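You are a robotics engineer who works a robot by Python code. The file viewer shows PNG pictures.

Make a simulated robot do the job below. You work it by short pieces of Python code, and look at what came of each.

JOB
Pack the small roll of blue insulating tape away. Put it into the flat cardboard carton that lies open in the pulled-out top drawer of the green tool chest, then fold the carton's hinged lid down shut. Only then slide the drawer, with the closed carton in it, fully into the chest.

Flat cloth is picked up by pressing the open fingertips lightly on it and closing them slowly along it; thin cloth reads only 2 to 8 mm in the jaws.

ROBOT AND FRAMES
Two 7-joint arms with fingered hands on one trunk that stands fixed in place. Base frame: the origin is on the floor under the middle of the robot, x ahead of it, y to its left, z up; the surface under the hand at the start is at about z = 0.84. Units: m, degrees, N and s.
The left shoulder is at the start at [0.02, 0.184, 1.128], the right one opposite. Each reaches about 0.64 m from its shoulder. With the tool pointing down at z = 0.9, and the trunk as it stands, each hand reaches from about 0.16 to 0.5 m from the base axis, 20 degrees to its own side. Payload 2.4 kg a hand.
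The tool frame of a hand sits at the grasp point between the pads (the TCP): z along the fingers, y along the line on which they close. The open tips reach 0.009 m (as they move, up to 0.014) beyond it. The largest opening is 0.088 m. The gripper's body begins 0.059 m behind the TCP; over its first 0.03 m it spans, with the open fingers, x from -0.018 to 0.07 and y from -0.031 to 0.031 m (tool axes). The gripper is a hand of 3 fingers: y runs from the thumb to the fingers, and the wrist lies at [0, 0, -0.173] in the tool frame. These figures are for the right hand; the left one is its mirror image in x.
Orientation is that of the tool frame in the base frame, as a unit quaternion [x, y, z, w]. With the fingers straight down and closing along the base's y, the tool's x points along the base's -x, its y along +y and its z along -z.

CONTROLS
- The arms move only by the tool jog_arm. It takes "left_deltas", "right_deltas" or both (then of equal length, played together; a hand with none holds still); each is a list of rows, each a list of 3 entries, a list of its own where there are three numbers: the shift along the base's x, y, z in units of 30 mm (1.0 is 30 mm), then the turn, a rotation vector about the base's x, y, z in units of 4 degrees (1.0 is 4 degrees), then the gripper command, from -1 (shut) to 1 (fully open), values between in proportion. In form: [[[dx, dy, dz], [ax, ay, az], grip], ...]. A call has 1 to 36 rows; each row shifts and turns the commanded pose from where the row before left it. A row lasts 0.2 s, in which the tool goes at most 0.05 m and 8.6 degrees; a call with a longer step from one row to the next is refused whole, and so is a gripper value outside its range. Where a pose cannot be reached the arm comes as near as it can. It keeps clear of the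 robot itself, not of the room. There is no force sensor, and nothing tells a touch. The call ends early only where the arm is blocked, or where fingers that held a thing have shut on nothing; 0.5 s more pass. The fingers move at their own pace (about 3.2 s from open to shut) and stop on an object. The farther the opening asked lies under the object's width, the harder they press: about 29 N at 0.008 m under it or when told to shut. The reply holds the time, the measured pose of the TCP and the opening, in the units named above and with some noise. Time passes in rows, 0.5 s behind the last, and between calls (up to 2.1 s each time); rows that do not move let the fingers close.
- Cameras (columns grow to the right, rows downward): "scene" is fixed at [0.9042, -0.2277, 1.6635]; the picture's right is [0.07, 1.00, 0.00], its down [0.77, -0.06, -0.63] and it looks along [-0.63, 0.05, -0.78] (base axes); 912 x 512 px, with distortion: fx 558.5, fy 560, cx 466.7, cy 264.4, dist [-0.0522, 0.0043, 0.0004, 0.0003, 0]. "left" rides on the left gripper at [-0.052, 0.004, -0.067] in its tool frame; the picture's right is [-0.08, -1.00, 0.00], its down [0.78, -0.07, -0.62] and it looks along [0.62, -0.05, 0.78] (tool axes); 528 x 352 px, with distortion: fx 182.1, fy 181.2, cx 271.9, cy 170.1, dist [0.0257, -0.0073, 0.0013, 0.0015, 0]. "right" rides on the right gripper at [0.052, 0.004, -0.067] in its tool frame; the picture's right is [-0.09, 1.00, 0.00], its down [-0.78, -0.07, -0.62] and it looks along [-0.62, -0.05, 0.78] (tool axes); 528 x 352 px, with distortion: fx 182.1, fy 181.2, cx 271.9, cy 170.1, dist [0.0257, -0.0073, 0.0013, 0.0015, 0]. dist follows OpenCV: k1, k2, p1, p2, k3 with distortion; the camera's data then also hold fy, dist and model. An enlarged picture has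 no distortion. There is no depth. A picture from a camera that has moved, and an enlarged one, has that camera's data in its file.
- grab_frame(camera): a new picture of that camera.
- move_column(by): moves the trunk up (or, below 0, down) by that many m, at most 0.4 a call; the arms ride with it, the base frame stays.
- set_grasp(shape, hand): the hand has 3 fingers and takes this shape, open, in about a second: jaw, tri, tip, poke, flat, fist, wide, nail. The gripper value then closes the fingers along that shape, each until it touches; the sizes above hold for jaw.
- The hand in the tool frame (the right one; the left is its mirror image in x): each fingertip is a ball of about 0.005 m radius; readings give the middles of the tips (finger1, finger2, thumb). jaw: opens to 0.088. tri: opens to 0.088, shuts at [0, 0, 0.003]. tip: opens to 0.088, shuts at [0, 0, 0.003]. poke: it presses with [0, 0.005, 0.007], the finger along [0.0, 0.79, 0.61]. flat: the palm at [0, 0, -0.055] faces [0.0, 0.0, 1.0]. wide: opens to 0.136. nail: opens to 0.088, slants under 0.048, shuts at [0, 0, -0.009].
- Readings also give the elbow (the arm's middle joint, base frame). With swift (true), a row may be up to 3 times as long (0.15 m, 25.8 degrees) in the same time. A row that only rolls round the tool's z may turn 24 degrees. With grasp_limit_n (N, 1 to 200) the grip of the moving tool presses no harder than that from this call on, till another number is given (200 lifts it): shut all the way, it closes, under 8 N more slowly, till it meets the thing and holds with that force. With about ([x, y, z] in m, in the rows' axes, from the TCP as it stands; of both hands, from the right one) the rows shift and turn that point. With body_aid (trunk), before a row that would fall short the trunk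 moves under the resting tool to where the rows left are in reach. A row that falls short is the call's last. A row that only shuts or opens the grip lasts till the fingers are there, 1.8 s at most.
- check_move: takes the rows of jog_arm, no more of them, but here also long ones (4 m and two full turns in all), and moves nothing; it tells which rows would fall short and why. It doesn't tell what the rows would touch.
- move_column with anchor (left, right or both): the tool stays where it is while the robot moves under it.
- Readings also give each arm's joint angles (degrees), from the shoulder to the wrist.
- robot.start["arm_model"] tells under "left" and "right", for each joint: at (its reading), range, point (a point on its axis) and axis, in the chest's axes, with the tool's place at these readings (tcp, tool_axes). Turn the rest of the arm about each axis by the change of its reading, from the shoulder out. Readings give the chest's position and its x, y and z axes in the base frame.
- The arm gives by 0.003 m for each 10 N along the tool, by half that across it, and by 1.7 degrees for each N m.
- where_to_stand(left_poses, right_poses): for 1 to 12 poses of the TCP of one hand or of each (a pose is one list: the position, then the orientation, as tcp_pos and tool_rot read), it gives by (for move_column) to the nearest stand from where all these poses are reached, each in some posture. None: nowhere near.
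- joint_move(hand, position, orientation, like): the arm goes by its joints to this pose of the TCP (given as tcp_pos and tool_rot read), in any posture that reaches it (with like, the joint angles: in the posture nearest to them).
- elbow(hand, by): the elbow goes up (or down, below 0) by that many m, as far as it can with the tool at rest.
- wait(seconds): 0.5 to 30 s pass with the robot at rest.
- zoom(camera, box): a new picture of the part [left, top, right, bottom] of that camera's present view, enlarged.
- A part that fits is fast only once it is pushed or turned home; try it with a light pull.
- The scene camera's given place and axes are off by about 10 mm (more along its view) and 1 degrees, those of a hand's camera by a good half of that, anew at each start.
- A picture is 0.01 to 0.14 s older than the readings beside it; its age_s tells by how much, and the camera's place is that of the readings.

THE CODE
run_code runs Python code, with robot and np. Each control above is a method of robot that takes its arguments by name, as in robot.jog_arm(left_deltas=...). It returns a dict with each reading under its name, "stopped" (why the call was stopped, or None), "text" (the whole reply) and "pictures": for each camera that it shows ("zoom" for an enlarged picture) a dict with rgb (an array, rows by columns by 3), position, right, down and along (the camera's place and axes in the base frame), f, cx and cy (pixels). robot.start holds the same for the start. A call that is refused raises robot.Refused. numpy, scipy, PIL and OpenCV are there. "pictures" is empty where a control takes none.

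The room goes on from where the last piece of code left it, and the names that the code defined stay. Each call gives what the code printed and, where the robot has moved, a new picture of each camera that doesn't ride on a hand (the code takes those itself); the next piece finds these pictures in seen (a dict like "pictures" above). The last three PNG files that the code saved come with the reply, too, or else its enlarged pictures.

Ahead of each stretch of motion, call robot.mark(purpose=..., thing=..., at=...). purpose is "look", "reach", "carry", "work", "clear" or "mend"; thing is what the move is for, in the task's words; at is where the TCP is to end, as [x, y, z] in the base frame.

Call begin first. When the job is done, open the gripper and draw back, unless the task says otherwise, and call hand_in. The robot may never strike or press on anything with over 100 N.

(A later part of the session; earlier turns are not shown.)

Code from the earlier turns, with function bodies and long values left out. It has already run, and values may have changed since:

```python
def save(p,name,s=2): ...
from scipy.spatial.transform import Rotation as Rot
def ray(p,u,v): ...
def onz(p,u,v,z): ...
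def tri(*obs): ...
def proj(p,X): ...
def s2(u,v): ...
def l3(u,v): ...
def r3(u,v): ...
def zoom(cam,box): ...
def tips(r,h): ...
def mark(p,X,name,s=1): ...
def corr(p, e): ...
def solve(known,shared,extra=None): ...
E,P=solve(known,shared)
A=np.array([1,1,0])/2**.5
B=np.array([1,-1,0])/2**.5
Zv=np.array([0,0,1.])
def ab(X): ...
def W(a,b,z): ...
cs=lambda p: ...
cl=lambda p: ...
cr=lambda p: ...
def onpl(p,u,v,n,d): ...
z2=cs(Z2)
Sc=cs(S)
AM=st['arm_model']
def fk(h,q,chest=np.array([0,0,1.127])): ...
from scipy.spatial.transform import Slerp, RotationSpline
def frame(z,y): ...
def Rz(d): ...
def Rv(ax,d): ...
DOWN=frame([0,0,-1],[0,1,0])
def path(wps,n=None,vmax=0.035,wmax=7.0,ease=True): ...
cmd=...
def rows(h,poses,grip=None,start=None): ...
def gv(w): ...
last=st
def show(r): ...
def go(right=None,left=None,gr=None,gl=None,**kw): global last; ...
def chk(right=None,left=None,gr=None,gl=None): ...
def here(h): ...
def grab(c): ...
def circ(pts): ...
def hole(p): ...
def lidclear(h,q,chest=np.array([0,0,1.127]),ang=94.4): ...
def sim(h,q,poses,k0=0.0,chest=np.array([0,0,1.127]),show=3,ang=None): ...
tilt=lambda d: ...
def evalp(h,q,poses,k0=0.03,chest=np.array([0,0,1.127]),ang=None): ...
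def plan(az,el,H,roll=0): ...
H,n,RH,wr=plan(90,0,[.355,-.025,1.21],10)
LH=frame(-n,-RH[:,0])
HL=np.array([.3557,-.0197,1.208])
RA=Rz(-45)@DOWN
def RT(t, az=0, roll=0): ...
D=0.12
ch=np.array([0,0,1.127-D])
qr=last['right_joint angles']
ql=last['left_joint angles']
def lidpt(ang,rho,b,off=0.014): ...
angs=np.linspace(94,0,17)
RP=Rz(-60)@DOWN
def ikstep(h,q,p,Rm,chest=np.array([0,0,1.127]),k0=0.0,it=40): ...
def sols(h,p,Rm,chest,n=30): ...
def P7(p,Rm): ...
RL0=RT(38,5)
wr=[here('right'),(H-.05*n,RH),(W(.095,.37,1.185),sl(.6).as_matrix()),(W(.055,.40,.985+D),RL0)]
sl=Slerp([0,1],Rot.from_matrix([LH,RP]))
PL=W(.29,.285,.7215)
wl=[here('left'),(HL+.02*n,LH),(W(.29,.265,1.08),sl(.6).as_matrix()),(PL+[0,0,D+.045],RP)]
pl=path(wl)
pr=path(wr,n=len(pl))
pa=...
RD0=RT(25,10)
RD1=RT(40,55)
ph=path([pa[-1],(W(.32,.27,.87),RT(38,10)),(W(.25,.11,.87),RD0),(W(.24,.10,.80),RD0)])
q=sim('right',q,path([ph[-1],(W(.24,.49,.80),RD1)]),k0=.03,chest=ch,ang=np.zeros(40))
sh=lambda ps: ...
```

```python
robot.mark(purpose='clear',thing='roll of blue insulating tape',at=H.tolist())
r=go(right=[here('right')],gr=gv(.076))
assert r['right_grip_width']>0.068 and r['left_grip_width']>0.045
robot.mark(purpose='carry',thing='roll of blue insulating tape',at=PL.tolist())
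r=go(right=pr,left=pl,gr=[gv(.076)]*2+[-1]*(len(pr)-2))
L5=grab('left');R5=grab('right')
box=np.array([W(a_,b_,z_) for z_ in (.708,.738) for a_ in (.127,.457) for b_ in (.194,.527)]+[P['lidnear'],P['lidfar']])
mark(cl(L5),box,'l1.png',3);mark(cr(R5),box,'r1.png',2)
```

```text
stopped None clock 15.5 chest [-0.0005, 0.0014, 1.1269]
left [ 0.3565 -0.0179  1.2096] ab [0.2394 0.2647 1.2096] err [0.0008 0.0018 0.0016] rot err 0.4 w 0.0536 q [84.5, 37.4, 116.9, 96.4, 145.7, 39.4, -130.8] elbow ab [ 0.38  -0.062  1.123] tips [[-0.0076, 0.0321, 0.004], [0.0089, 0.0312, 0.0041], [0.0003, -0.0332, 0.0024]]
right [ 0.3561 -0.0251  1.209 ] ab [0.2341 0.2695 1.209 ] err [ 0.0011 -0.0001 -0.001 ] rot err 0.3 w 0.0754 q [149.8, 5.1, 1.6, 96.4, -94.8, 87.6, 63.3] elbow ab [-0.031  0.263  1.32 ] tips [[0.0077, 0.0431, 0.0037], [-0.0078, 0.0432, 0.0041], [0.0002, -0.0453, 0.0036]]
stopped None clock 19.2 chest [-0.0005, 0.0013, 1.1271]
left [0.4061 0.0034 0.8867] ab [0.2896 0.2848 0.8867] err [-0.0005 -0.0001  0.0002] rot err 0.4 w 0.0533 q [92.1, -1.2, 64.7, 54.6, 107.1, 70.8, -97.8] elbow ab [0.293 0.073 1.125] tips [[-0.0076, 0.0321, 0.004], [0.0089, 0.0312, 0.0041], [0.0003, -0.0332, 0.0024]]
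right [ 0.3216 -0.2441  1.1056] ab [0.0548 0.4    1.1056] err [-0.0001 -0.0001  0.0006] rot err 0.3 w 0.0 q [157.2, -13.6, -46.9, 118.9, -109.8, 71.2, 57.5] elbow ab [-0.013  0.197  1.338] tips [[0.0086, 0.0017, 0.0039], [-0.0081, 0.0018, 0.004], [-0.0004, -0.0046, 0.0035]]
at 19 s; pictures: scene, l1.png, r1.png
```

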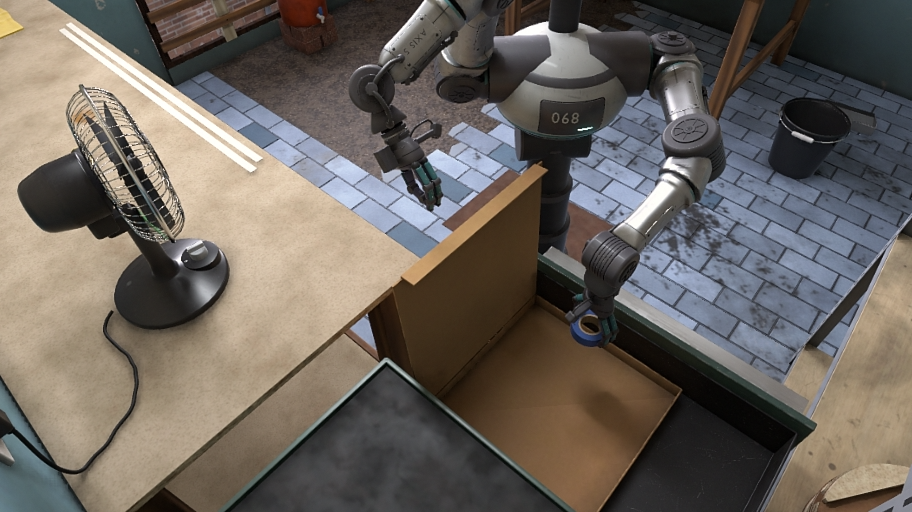

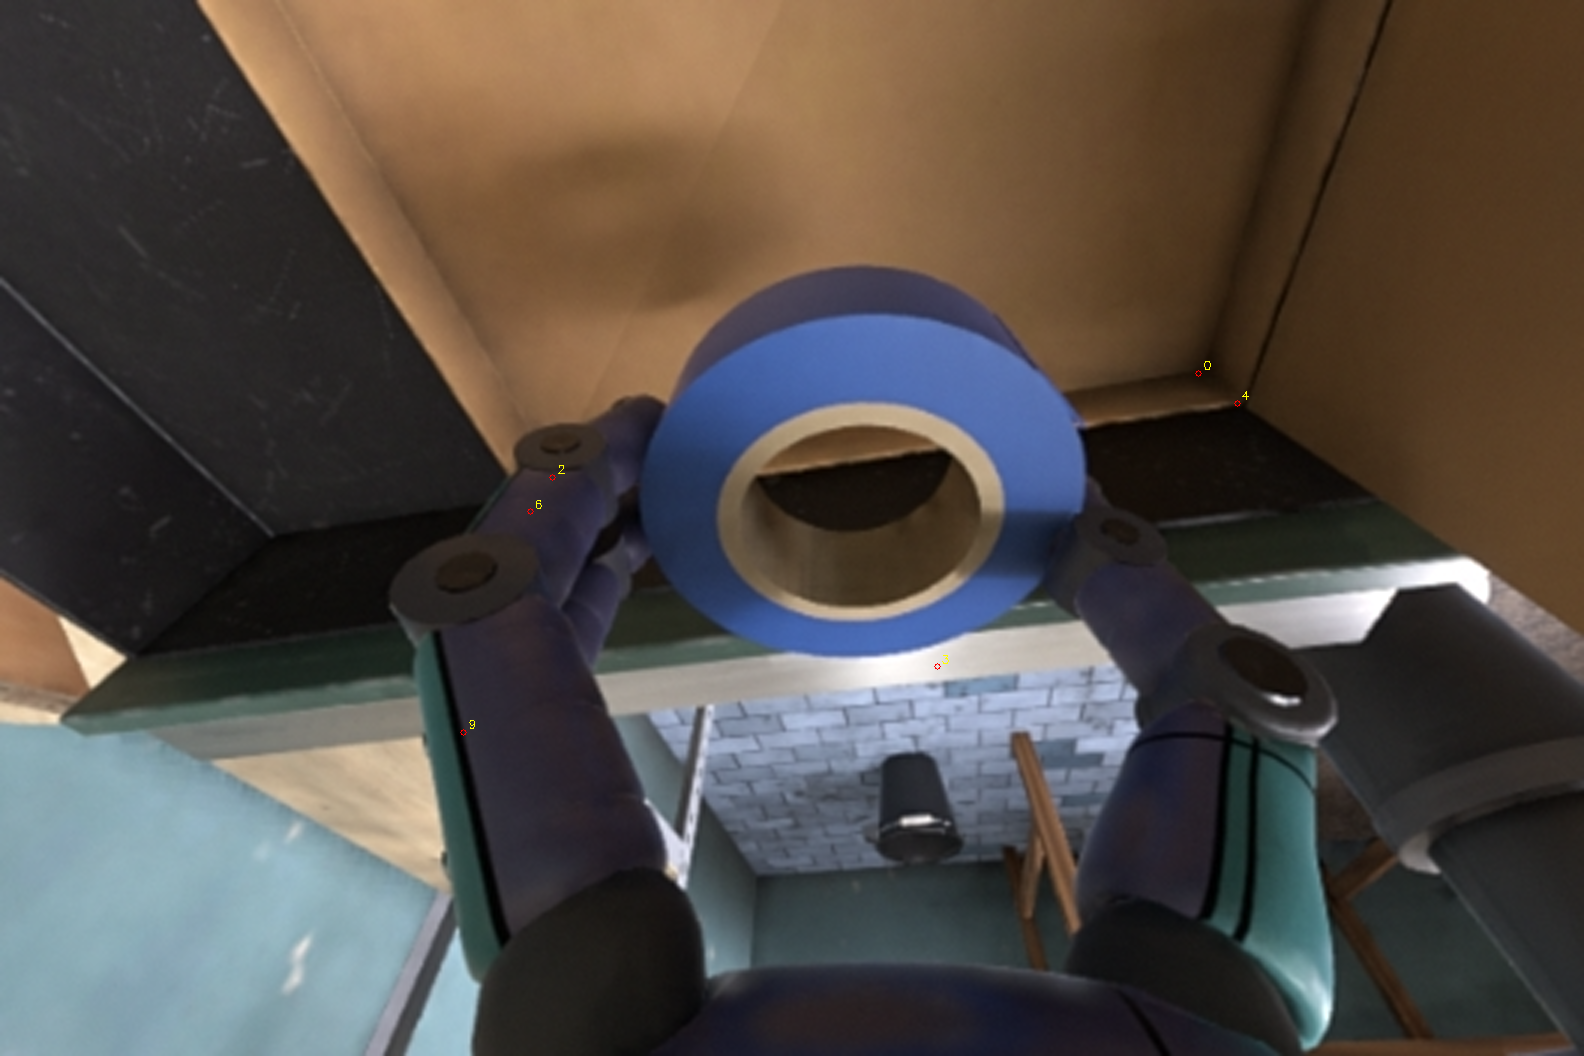

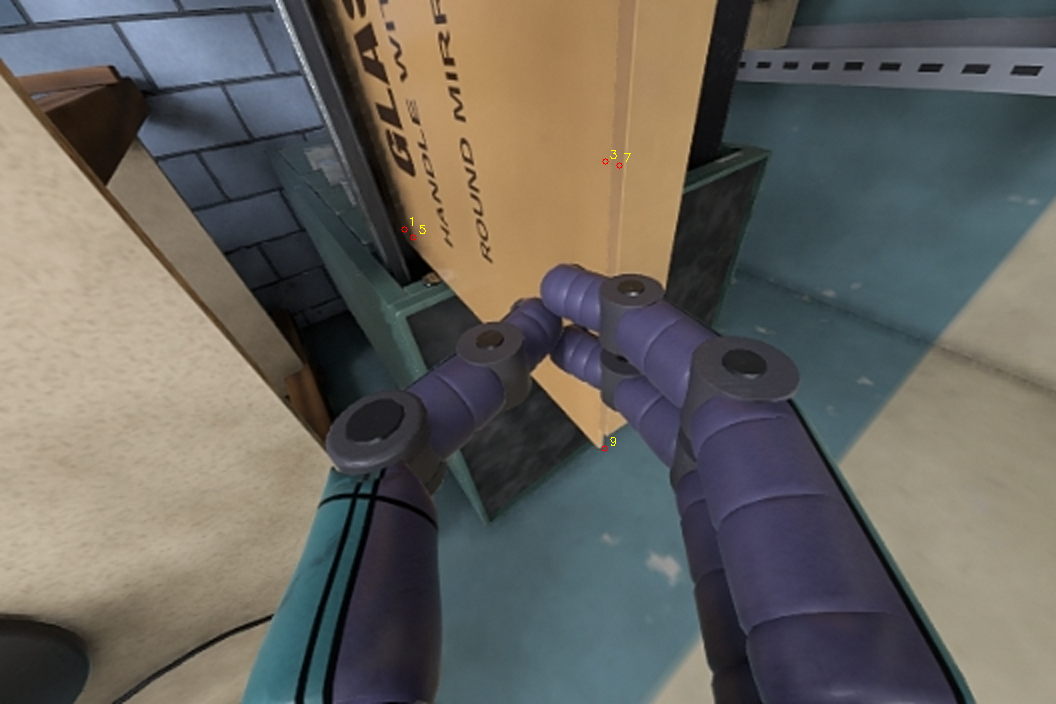

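```python
l=cl(L5);f3=lambda u,v:((u+.5)/3-.5,(v+.5)/3-.5)
ZC=zoom('scene',[620,360,720,440]);zc=cs(ZC)
ZH=zoom('scene',[490,270,590,340]);zh=cs(ZH)
for z in (.700,.705,.710,.715):
    print(z,'floor line L',[ab(onz(l,*f3(*uv),z)).round(4)[:2] for uv in [(280,15),(525,415)]],'diag L',[round(ab(onz(l,*f3(*uv),z))[:2].sum(),4) for uv in [(775,15),(590,410)]],'diag S',[round(ab(onz(z2,*uv,z))[:2].sum(),4) for uv in [(441,298),(110,319)]],'hinge floor',[ab(onz(l,*f3(*uv),z)).round(4)[:2] for uv in [(1312,0),(1205,360)]])
for z in (.730,.735,.740):
    print(z,'rim L',[ab(onz(l,*f3(*uv),z)).round(4)[:2] for uv in [(197,0),(505,470),(1388,0),(1250,385),(1090,426),(1235,405)]],'rim S',ab(onz(z2,452,286,z))[:2],ab(onz(z2,189,116,z))[:2])
print('front top',ab(tri((l,*f3(60,718)),(z2,696,363))[0]),ab(tri((l,*f3(85,735)),(z2,702,350))[0]),'handle',ab(tri((l,*f3(205,758)),(z2,687,307))[0]),'drawer floor',ab(tri((l,*f3(273,535)),(z2,622,403))[0]))
```

```text
0.7 floor line L [array([0.46  , 0.3834]), array([0.4575, 0.2281])] diag L [np.float64(0.6501), np.float64(0.6483)] diag S [np.float64(0.6451), np.float64(0.6409)] hinge floor [array([0.1193, 0.3246]), array([0.1204, 0.1957])]
0.705 floor line L [array([0.4566, 0.3826]), array([0.4541, 0.2303])] diag L [np.float64(0.6496), np.float64(0.6479)] diag S [np.float64(0.6484), np.float64(0.6442)] hinge floor [array([0.1226, 0.3249]), array([0.1237, 0.1985])]
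0.71 floor line L [array([0.4531, 0.3817]), array([0.4507, 0.2325])] diag L [np.float64(0.6491), np.float64(0.6474)] diag S [np.float64(0.6516), np.float64(0.6475)] hinge floor [array([0.1259, 0.3252]), array([0.127 , 0.2014])]
0.715 floor line L [array([0.4497, 0.3808]), array([0.4473, 0.2347])] diag L [np.float64(0.6486), np.float64(0.647)] diag S [np.float64(0.6549), np.float64(0.6507)] hinge floor [array([0.1292, 0.3255]), array([0.1302, 0.2042])]
0.73 rim L [array([0.4607, 0.3856]), array([0.4621, 0.2149]), array([0.1172, 0.3224]), array([0.118 , 0.1968]), array([0.1833, 0.1882]), array([0.1214, 0.1875])] rim S [0.4574 0.1899] [0.1231 0.1901]
0.735 rim L [array([0.4567, 0.3846]), array([0.4581, 0.2177]), array([0.121 , 0.3228]), array([0.1218, 0.2   ]), array([0.1856, 0.1916]), array([0.1251, 0.1909])] rim S [0.4575 0.1931] [0.1249 0.1934]
0.74 rim L [array([0.4528, 0.3835]), array([0.4542, 0.2205]), array([0.1248, 0.3232]), array([0.1255, 0.2032]), array([0.1879, 0.195 ]), array([0.1288, 0.1943])] rim S [0.4576 0.1964] [0.1268 0.1966]
front top [0.6563 0.1757 0.8168] [0.6558 0.1626 0.8186] handle [0.6323 0.1266 0.8144] drawer floor [0.6403 0.1815 0.7049]
at 19 s; pictures: 059_zoom.png, 060_zoom.png
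```

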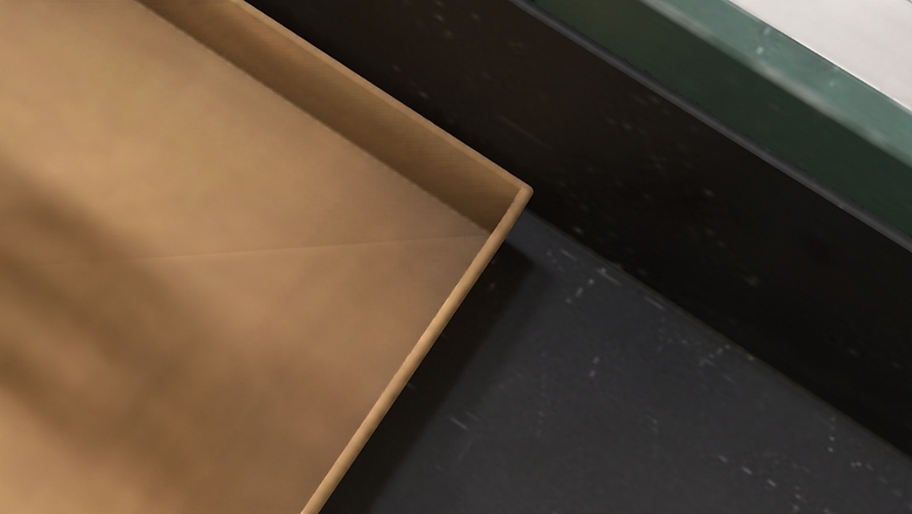

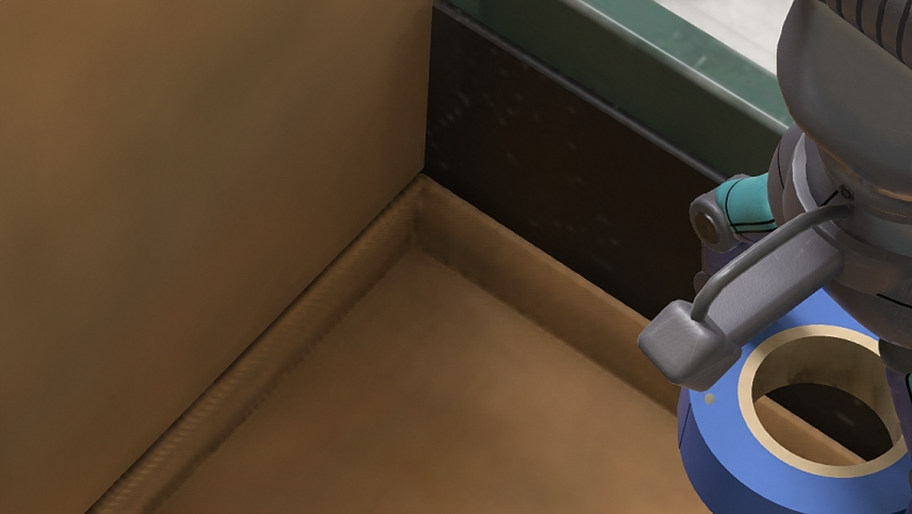

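```python
robot.mark(purpose='carry',thing='roll of blue insulating tape',at=PL.tolist())
r=robot.move_column(by=-D)
for h in cmd: cmd[h][0]=cmd[h][0]-[0,0,D]
last=r;show(r)
assert abs(r['left_tcp_pos'][2]-cmd['left'][0][2])<0.003
pl=path([here('left'),(PL,RP)],n=4)
if chk(left=pl): r=go(left=pl)
L6=grab('left');mark(cl(L6),box[:8],'l1.png',3)
u,v=proj(Sc,PL)[0];z=zoom('scene',[u-50,v-40,u+50,v+30]);mark(cs(z),tips(r,'left'),'a.png')
```

```text
stopped None clock 21.0 chest [-0.0012, 0.0011, 1.0062]
left [0.4082 0.0028 0.7673] ab [0.2906 0.2867 0.7673] err [ 0.0016 -0.0007  0.0008] rot err 0.4 w 0.0533 q [92.5, -1.1, 64.6, 55.1, 107.4, 70.8, -97.7] elbow ab [0.291 0.073 1.005] tips [[-0.0076, 0.0321, 0.004], [0.0089, 0.0312, 0.0041], [0.0003, -0.0332, 0.0024]]
right [ 0.3219 -0.2434  0.986 ] ab [0.0555 0.3997 0.986 ] err [0.0002 0.0006 0.001 ] rot err 0.3 w 0.0 q [157.6, -13.6, -46.6, 118.7, -110.3, 70.7, 58.0] elbow ab [-0.015  0.192  1.221] tips [[0.0076, -0.0001, 0.0032], [-0.0083, 0.0003, 0.0022], [0.0004, -0.0029, 0.002]]
every row is in reach
left fingertips at the last pose, as now bent (base frame): [[0.439, 0.012, 0.718], [0.431, 0.026, 0.718], [0.378, -0.014, 0.72]]
stopped None clock 22.3 chest [-0.0011, 0.001, 1.0065]
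left [0.4071 0.0026 0.7225] ab [0.2897 0.286  0.7225] err [ 0.0005 -0.0009  0.001 ] rot err 0.3 w 0.0533 q [85.3, -3.9, 62.7, 48.1, 105.3, 66.8, -100.3] elbow ab [0.282 0.075 0.978] tips [[-0.0076, 0.0321, 0.004], [0.0089, 0.0312, 0.0041], [0.0003, -0.0332, 0.0024]]
right [ 0.3219 -0.2435  0.9855] ab [0.0554 0.3998 0.9855] err [0.0002 0.0005 0.0005] rot err 0.3 w 0.0 q [157.6, -13.5, -46.5, 118.8, -110.2, 70.6, 57.9] elbow ab [-0.015  0.194  1.218] tips [[0.0076, -0.0001, 0.0032], [-0.0083, 0.0003, 0.0022], [0.0004, -0.0029, 0.002]]
at 22 s; pictures: scene, l1.png, a.png
```

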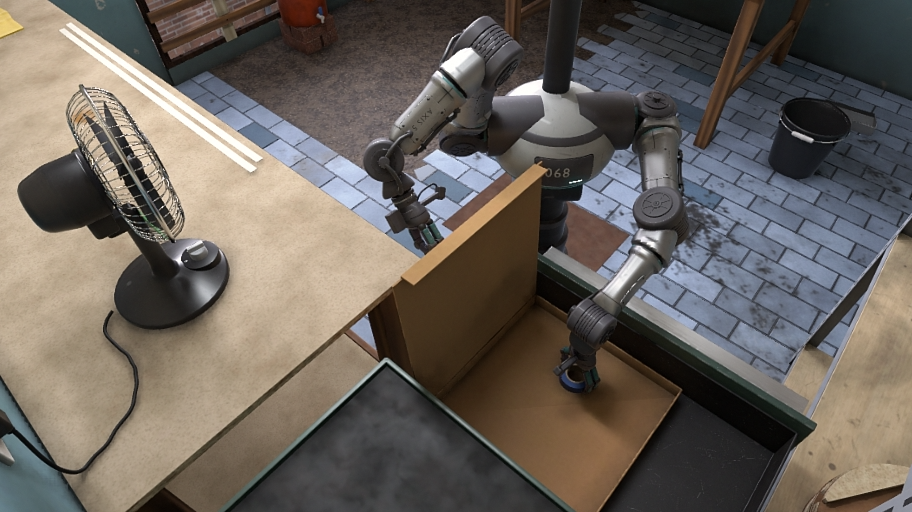

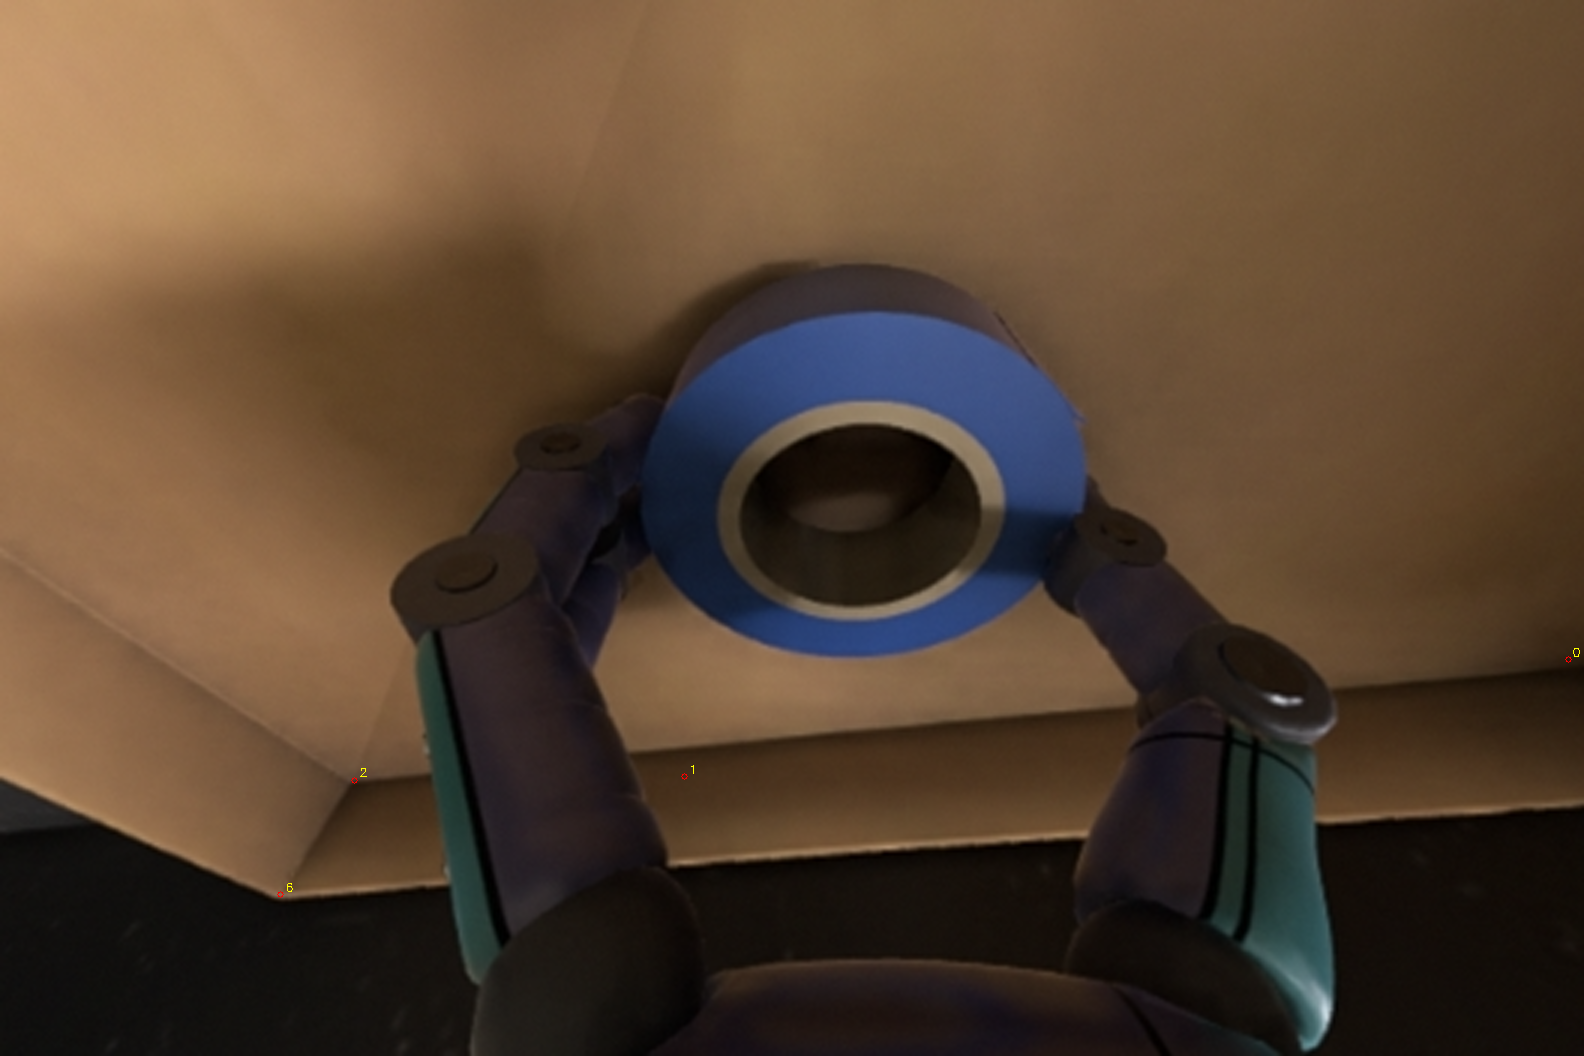

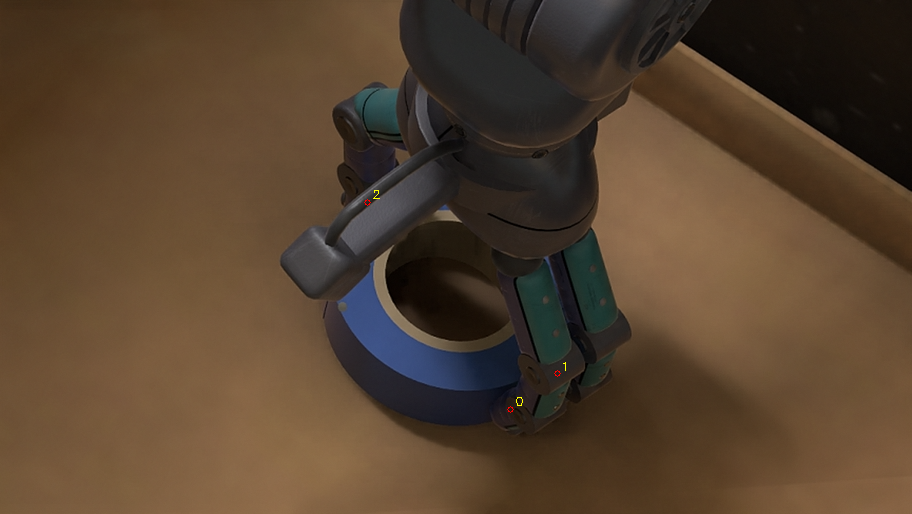

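```python
PK=W(.50,.15,.95);RK=Rv(np.cross(-Zv,B),62)@Rz(-50)@DOWN
sl=Slerp([0,1],Rot.from_matrix([RP,RK]))
pl=path([here('left'),(PL+[0,0,.04],RP),(W(.37,.26,.89),sl(.45).as_matrix()),(PK,RK)])
sim('left',last['left_joint angles'],pl,k0=.03,chest=ch)
if chk(left=pl):
    robot.mark(purpose='clear',thing='roll of blue insulating tape',at=PK.tolist())
    r=go(left=[here('left')],gl=gv(.076))
    assert r['left_grip_width']>0.068
    r=go(left=pl)
    L7=grab('left');mark(cl(L7),box,'l1.png',3)
    z=zoom('scene',[400,150,720,512])
    R7=grab('right');mark(cr(R7),box[[1,5,9]],'r1.png',2)
```

```text
0 [ 87.  -3.  63.  50. 105.  68. -99.] e0.000 tcp [0.29 0.28 0.73] wr [0.29 0.28 0.91] el [0.29 0.08 0.98] (np.float64(0.125), np.float64(0.123))
3 [101.  13.  68.  73. 105.  63. -91.] e0.000 tcp [0.31 0.28 0.82] wr [0.31 0.25 0.99] el [0.33 0.03 1.04] (np.float64(0.156), np.float64(0.15))
6 [107.  34.  73.  86. 104.  54. -96.] e0.000 tcp [0.38 0.26 0.89] wr [0.38 0.17 1.05] el [ 0.37 -0.05  1.06] (np.float64(0.226), np.float64(0.22))
9 [ 104.   56.   80.   92.  110.   44. -113.] e0.000 tcp [0.44 0.2  0.94] wr [0.45 0.07 1.05] el [ 0.38 -0.14  1.04] (np.float64(0.261), np.float64(0.291))
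12 [  94.   68.   91.   85.  129.   42. -139.] e0.000 tcp [0.5  0.15 0.95] wr [ 0.5  -0.    1.03] el [ 0.37 -0.19  1.01] (np.float64(0.261), np.float64(0.35))
every row is in reach
left fingertips at the last pose, as now bent (base frame): [[0.488, 0.263, 0.959], [0.484, 0.269, 0.945], [0.437, 0.222, 0.947]]
stopped None clock 23.8 chest [-0.0011, 0.001, 1.0065]
left [0.407  0.0026 0.7226] ab [0.2896 0.286  0.7226] err [ 0.0004 -0.0009  0.0011] rot err 0.3 w 0.0757 q [85.3, -3.9, 62.7, 48.1, 105.3, 66.8, -100.3] elbow ab [0.282 0.075 0.978] tips [[-0.0079, 0.0425, 0.004], [0.0076, 0.0431, 0.0037], [-0.0001, -0.0451, 0.0031]]
right [ 0.3221 -0.2436  0.9861] ab [0.0555 0.4    0.9861] err [0.0004 0.0004 0.0011] rot err 0.3 w 0.0 q [157.6, -13.5, -46.5, 118.8, -110.2, 70.6, 57.9] elbow ab [-0.015  0.194  1.218] tips [[0.0076, -0.0001, 0.0032], [-0.0083, 0.0003, 0.0022], [0.0004, -0.0029, 0.002]]
stopped None clock 26.8 chest [-0.0011, 0.0011, 1.0065]
left [0.4614 0.2479 0.9519] ab [0.5016 0.151  0.9519] err [0.0018 0.0004 0.0019] rot err 0.2 w 0.0759 q [94.7, 67.5, 89.9, 84.7, 129.2, 41.9, -139.0] elbow ab [ 0.375 -0.184  1.018] tips [[-0.0079, 0.0425, 0.004], [0.0076, 0.0431, 0.0037], [-0.0001, -0.0451, 0.0031]]
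right [ 0.3221 -0.2435  0.9861] ab [0.0556 0.3999 0.9861] err [0.0004 0.0005 0.0011] rot err 0.3 w 0.0 q [157.6, -13.5, -46.5, 118.8, -110.2, 70.6, 57.9] elbow ab [-0.015  0.194  1.218] tips [[0.0076, -0.0001, 0.0032], [-0.0083, 0.0003, 0.0022], [0.0004, -0.0029, 0.002]]
at 27 s; pictures: scene, l1.png, r1.png
```

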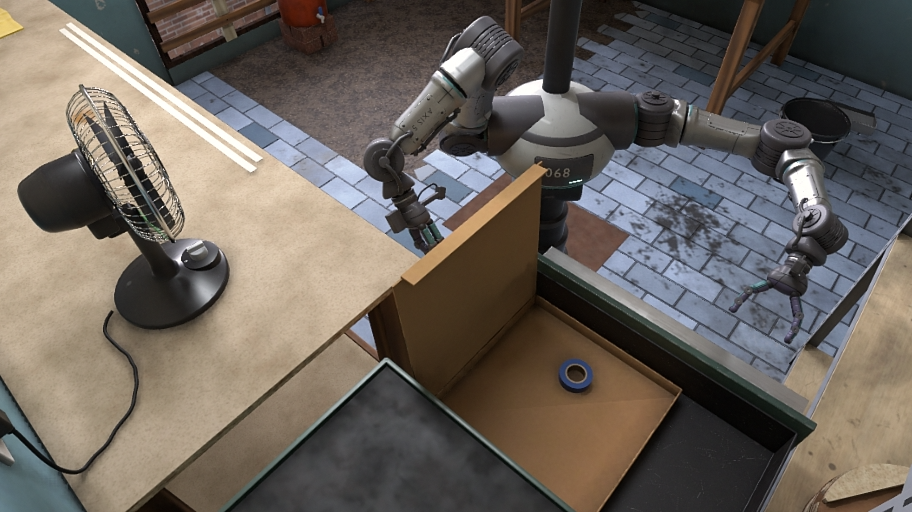

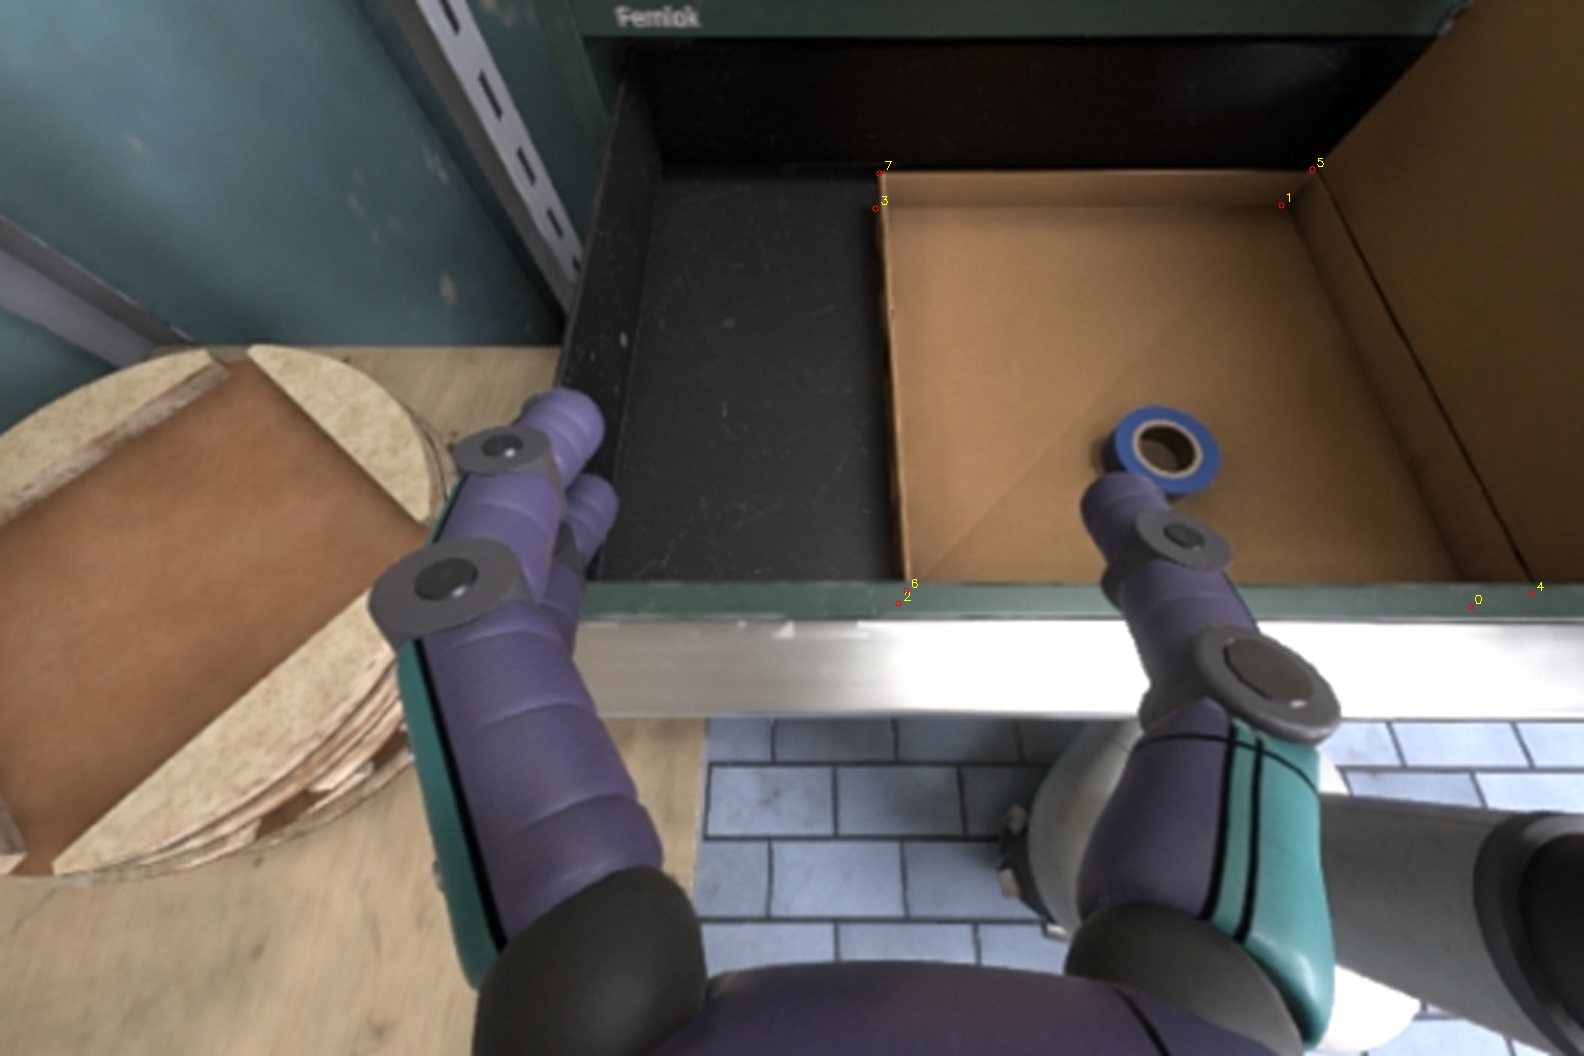

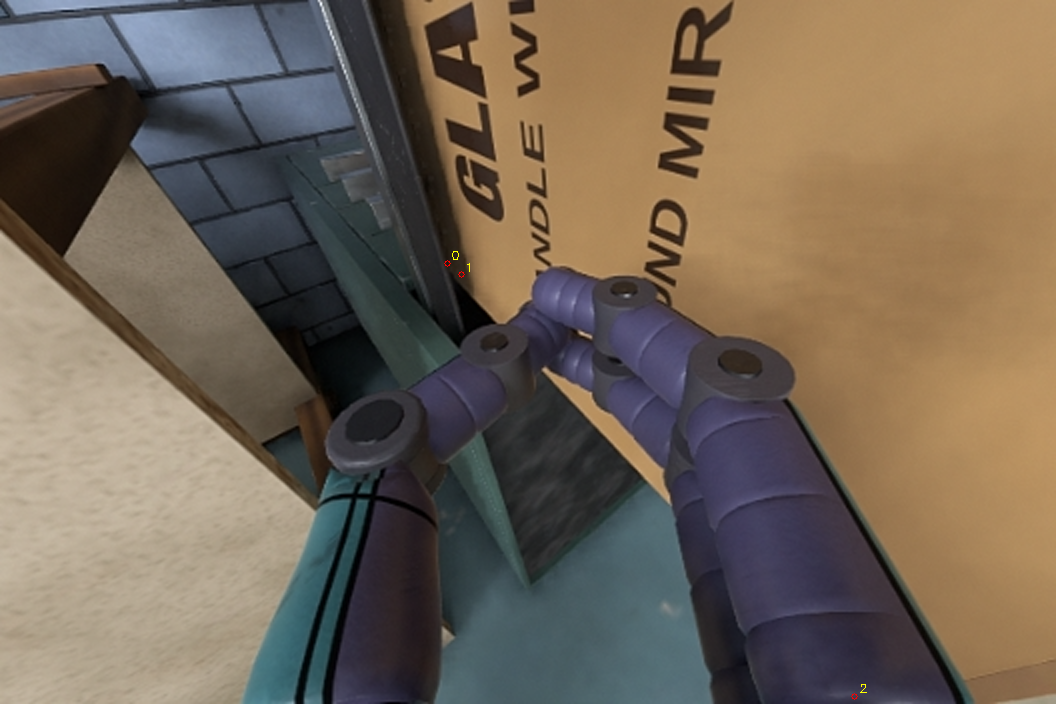

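```python
def lidpose(t,off=.014): return (lidpt(t,np.interp(t,[0,94],[.235,.245]),np.interp(t,[0,94],[.39,.40]),off),RT(np.interp(t,[0,94],[45,38]),np.interp(t,[0,94],[14,5])))
ts=[98,95,92,88.5,84.5,80,75,70,65,60,55,50,45,40,35,30,25,20.5,16.5,13.5,12]
pr=[(W(.068,.40,.984),RL0)]+[lidpose(t) for t in ts]
print([ab(p).round(3) for p,_ in pr[:4]])
if chk(right=pr+[lidpose(0),lidpose(-2)]):
    robot.mark(purpose='work',thing="carton's hinged lid",at=lidpose(0)[0].tolist())
    r=go(right=pr)
    L8=grab('left');mark(cl(L8),box,'l1.png',3)
    z=zoom('scene',[400,200,760,512]);mark(cs(z),box[:8],'a.png',1.5)
```

```text
[array([0.068, 0.4  , 0.984]), array([0.079, 0.4  , 0.98 ]), array([0.092, 0.4  , 0.982]), array([0.104, 0.4  , 0.983])]
every row is in reach
right fingertips at the last pose, as now bent (base frame): [[0.528, -0.012, 0.742], [0.538, -0.024, 0.745], [0.531, -0.02, 0.742]]
stopped None clock 31.5 chest [0.0013, -0.0011, 1.0082]
left [0.4615 0.2476 0.9517] ab [0.5014 0.1513 0.9517] err [0.0019 0.0001 0.0017] rot err 0.3 w 0.0759 q [94.6, 67.4, 89.8, 84.7, 129.1, 41.7, -139.0] elbow ab [ 0.376 -0.184  1.018] tips [[-0.0079, 0.0425, 0.004], [0.0076, 0.0431, 0.0037], [-0.0001, -0.0451, 0.0031]]
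right [ 0.5265 -0.0252  0.8013] ab [0.3545 0.3901 0.8013] err [-0.0013  0.0003 -0.0005] rot err 0.3 w 0.0 q [108.4, -15.8, -1.7, 60.5, -102.1, 17.4, 81.4] elbow ab [0.088 0.26  1.057] tips [[0.0076, -0.0001, 0.0032], [-0.0083, 0.0003, 0.0022], [0.0004, -0.0037, 0.0017]]
at 32 s; pictures: scene, l1.png, a.png
```

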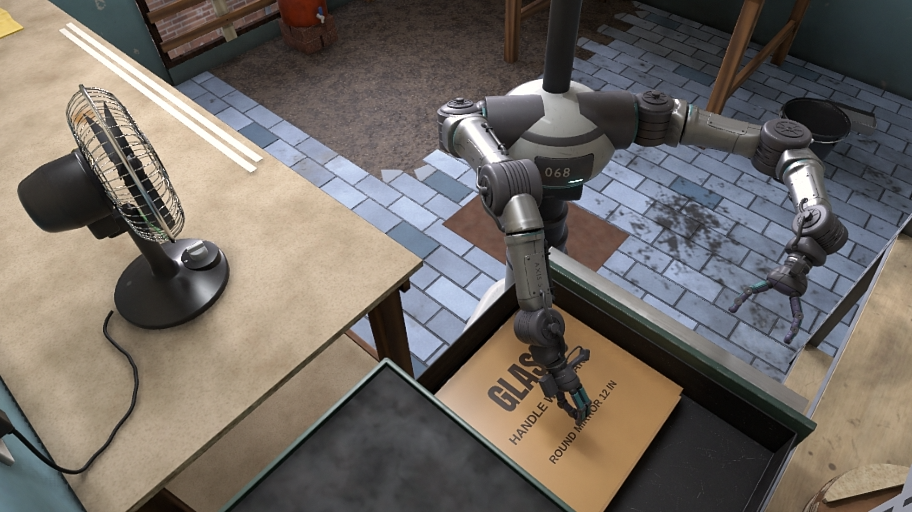

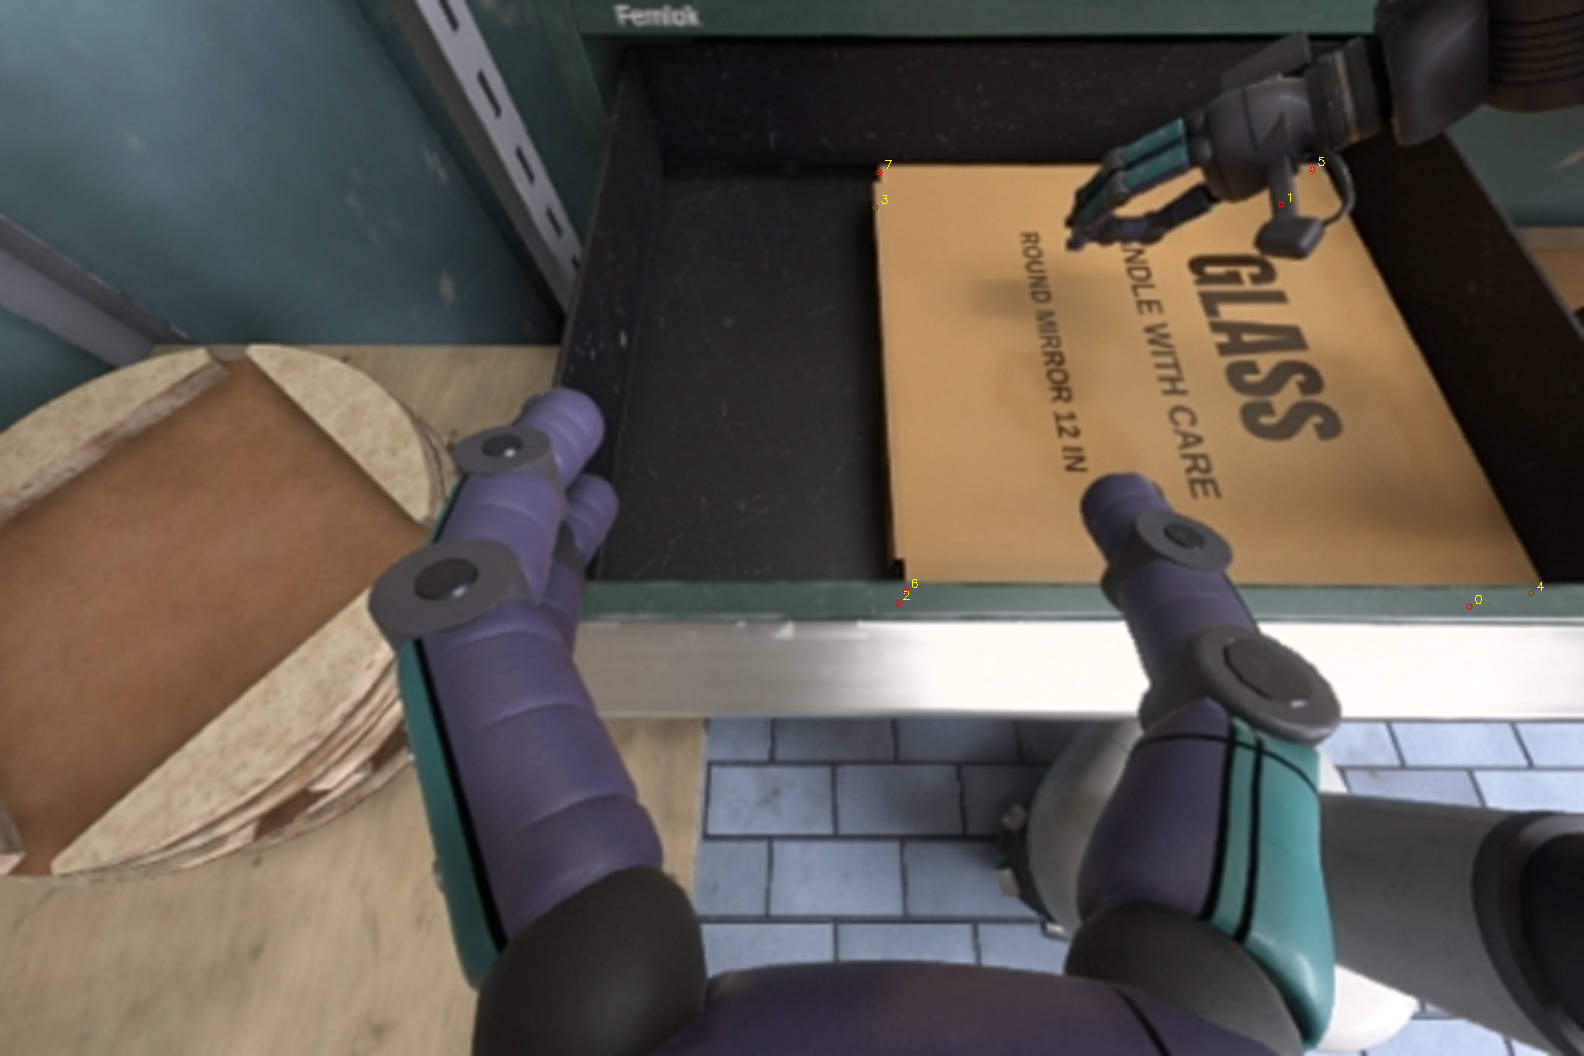

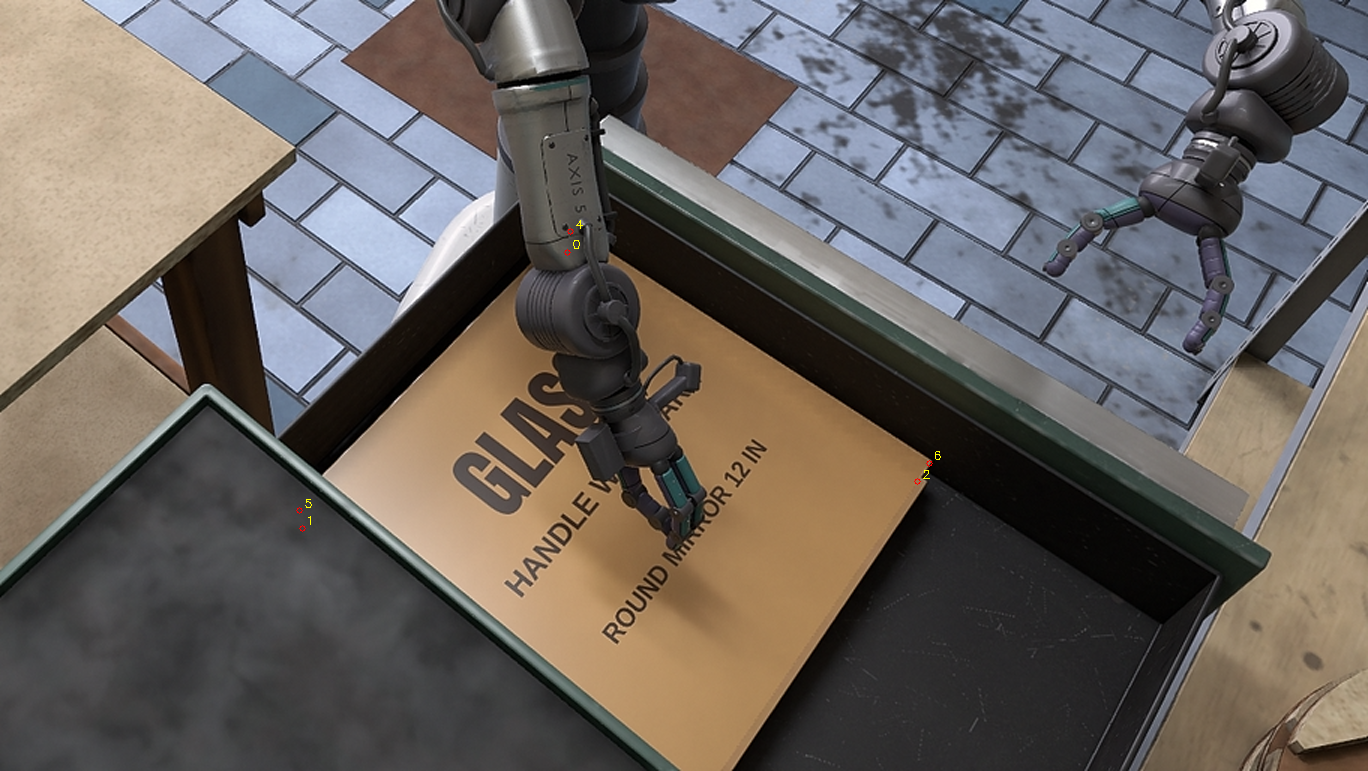

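```python
ZC2=zoom('scene',[620,360,720,440]);ZL8=zoom('left',[260,25,340,85]);ZL9=zoom('left',[170,0,270,70])
```

```text
at 32 s; pictures: 079_zoom.png, 080_zoom.png, 081_zoom.png
```

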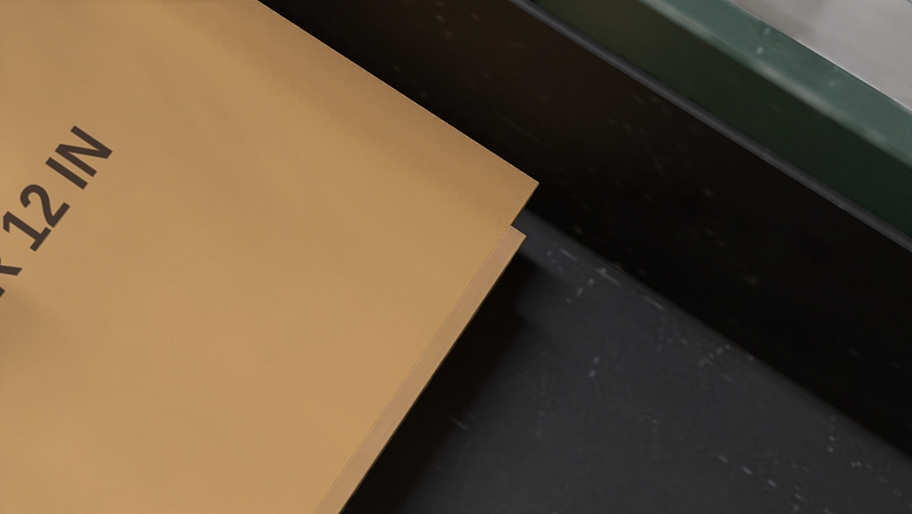

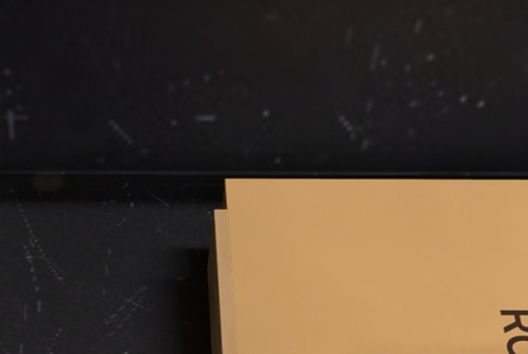

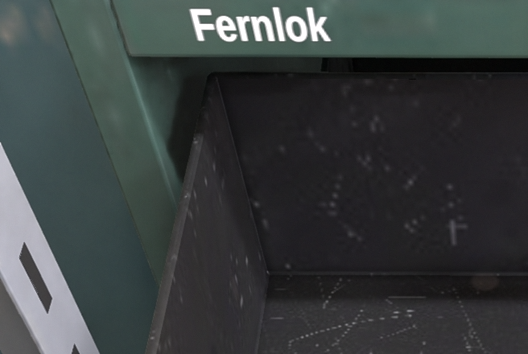

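```python
RD0=RT(27,25);RD1=RT(42,65)
ph=path([here('right'),(W(.31,.26,.865),RT(33,25)),(W(.255,.115,.865),RT(25,25)),(W(.245,.098,.804),RD0)],vmax=.03)
q=sim('right',last['right_joint angles'],ph,k0=.03,chest=ch,ang=np.zeros(40),show=1)
pu=path([ph[-1],(W(.245,.25,.804),RT(38,55)),(W(.245,.50,.804),RD1)],vmax=.02)
print('push');q=sim('right',q,pu,k0=.03,chest=ch,ang=np.zeros(40))
chk(right=ph+pu[1::2])
```

```text
0 [ 111.  -17.   -1.   64. -101.   16.   81.] e0.000 tcp [0.35 0.38 0.81] wr [0.24 0.36 0.93] el [0.09 0.25 1.07] (np.float64(0.079), np.float64(0.03))
1 [ 117.  -19.    1.   71. -100.   14.   81.] e0.000 tcp [0.35 0.37 0.82] wr [0.24 0.34 0.95] el [0.09 0.24 1.09] (np.float64(0.093), np.float64(0.043))
2 [ 125.  -21.    5.   79. -106.   11.   89.] e0.000 tcp [0.34 0.34 0.84] wr [0.23 0.31 0.97] el [0.09 0.22 1.11] (np.float64(0.11), np.float64(0.059))
3 [ 131.  -21.   11.   85. -132.    7.  114.] e0.000 tcp [0.33 0.32 0.85] wr [0.23 0.28 0.99] el [0.08 0.21 1.13] (np.float64(0.125), np.float64(0.072))
4 [ 136.  -21.   16.   91. -162.    6.  145.] e0.004 tcp [0.32 0.29 0.86] wr [0.22 0.26 1.  ] el [0.07 0.2  1.15] (np.float64(0.136), np.float64(0.082))
5 [ 141.  -21.   20.   97. -162.    5.  146.] e0.015 tcp [0.31 0.27 0.86] wr [0.21 0.24 1.01] el [0.06 0.19 1.16] (np.float64(0.142), np.float64(0.087))
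6 [ 144.  -21.   23.  102. -162.    4.  147.] e0.022 tcp [0.3  0.24 0.86] wr [0.2  0.22 1.01] el [0.06 0.18 1.17] (np.float64(0.143), np.float64(0.088))
7 [ 148.  -21.   28.  108. -162.    2.  150.] e0.029 tcp [0.29 0.21 0.86] wr [0.19 0.2  1.01] el [0.05 0.17 1.18] (np.float64(0.145), np.float64(0.089))
8 [ 152.  -21.   32.  113. -162.    2.  153.] e0.036 tcp [0.28 0.18 0.86] wr [0.18 0.18 1.02] el [0.04 0.16 1.19] (np.float64(0.148), np.float64(0.091))
9 [ 155.  -21.   37.  116. -162.    2.  156.] e0.043 tcp [0.27 0.15 0.86] wr [0.17 0.16 1.02] el [0.03 0.15 1.2 ] (np.float64(0.153), np.float64(0.096))
10 [ 158.  -21.   41.  119. -162.    3.  159.] e0.048 tcp [0.26 0.13 0.86] wr [0.16 0.14 1.03] el [0.03 0.14 1.2 ] (np.float64(0.16), np.float64(0.104))
11 [ 160.  -21.   43.  121. -162.    4.  162.] e0.051 tcp [0.25 0.11 0.86] wr [0.16 0.13 1.03] el [0.02 0.14 1.21] (np.float64(0.165), np.float64(0.111))
12 [138. -21.  59. 111. -86. -39.  83.] e0.000 tcp [0.25 0.1  0.84] wr [0.18 0.07 1.  ] el [0.07 0.18 1.16] (np.float64(0.153), np.float64(0.097))
13 [128. -21.  60. 111. -98. -47.  91.] e0.000 tcp [0.25 0.1  0.82] wr [0.18 0.07 0.97] el [0.09 0.19 1.13] (np.float64(0.133), np.float64(0.082))
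14 [ 123.  -21.   60.  111. -103.  -50.   93.] e0.000 tcp [0.24 0.1  0.8 ] wr [0.17 0.06 0.96] el [0.09 0.2  1.11] (np.float64(0.124), np.float64(0.075))
push
0 [ 123.  -20.   59.  111. -103.  -51.   93.] e0.000 tcp [0.24 0.1  0.8 ] wr [0.17 0.07 0.96] el [0.09 0.2  1.11] (np.float64(0.121), np.float64(0.069))
3 [ 123.  -17.   54.  112. -105.  -52.   89.] e0.000 tcp [0.24 0.16 0.8 ] wr [0.18 0.1  0.95] el [0.08 0.22 1.12] (np.float64(0.095), np.float64(0.035))
6 [ 123.  -13.   47.  111. -108.  -53.   85.] e0.000 tcp [0.24 0.21 0.8 ] wr [0.18 0.14 0.95] el [0.08 0.23 1.12] (np.float64(0.08), np.float64(0.026))
9 [ 122.   -9.   40.  109. -111.  -52.   80.] e0.000 tcp [0.24 0.27 0.8 ] wr [0.18 0.18 0.94] el [0.07 0.25 1.12] (np.float64(0.075), np.float64(0.026))
12 [ 121.   -3.   35.  104. -113.  -48.   72.] e0.000 tcp [0.24 0.33 0.8 ] wr [0.19 0.23 0.94] el [0.05 0.28 1.11] (np.float64(0.072), np.float64(0.026))
15 [ 119.    2.   30.   96. -113.  -43.   63.] e0.000 tcp [0.24 0.38 0.8 ] wr [0.19 0.29 0.94] el [0.04 0.3  1.1 ] (np.float64(0.07), np.float64(0.026))
18 [ 115.    6.   26.   86. -109.  -38.   50.] e0.000 tcp [0.24 0.44 0.8 ] wr [0.19 0.34 0.93] el [0.04 0.31 1.09] (np.float64(0.068), np.float64(0.026))
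21 [ 110.    8.   25.   72. -101.  -34.   35.] e0.000 tcp [0.24 0.49 0.8 ] wr [0.2  0.39 0.93] el [0.03 0.32 1.07] (np.float64(0.066), np.float64(0.026))
22 [ 110.    9.   25.   70. -100.  -33.   33.] e0.000 tcp [0.24 0.5  0.8 ] wr [0.2  0.4  0.93] el [0.03 0.33 1.06] (np.float64(0.065), np.float64(0.026))
right hand would fall short: row 6, 7, 8, 9, 10, 11, 13, 25, 26 (row 6: joint 2, 5 at its end (1 is at the shoulder); short by 0.018 m and 2.0 degrees; another posture of the arm reaches the last pose; with body_aid the robot looks for a place from which the rows are in reach)
right fingertips at the last pose, as now bent (base frame): [[0.519, -0.171, 0.797], [0.527, -0.181, 0.807], [0.52, -0.179, 0.802]]
at 32 s; pictures: scene
```

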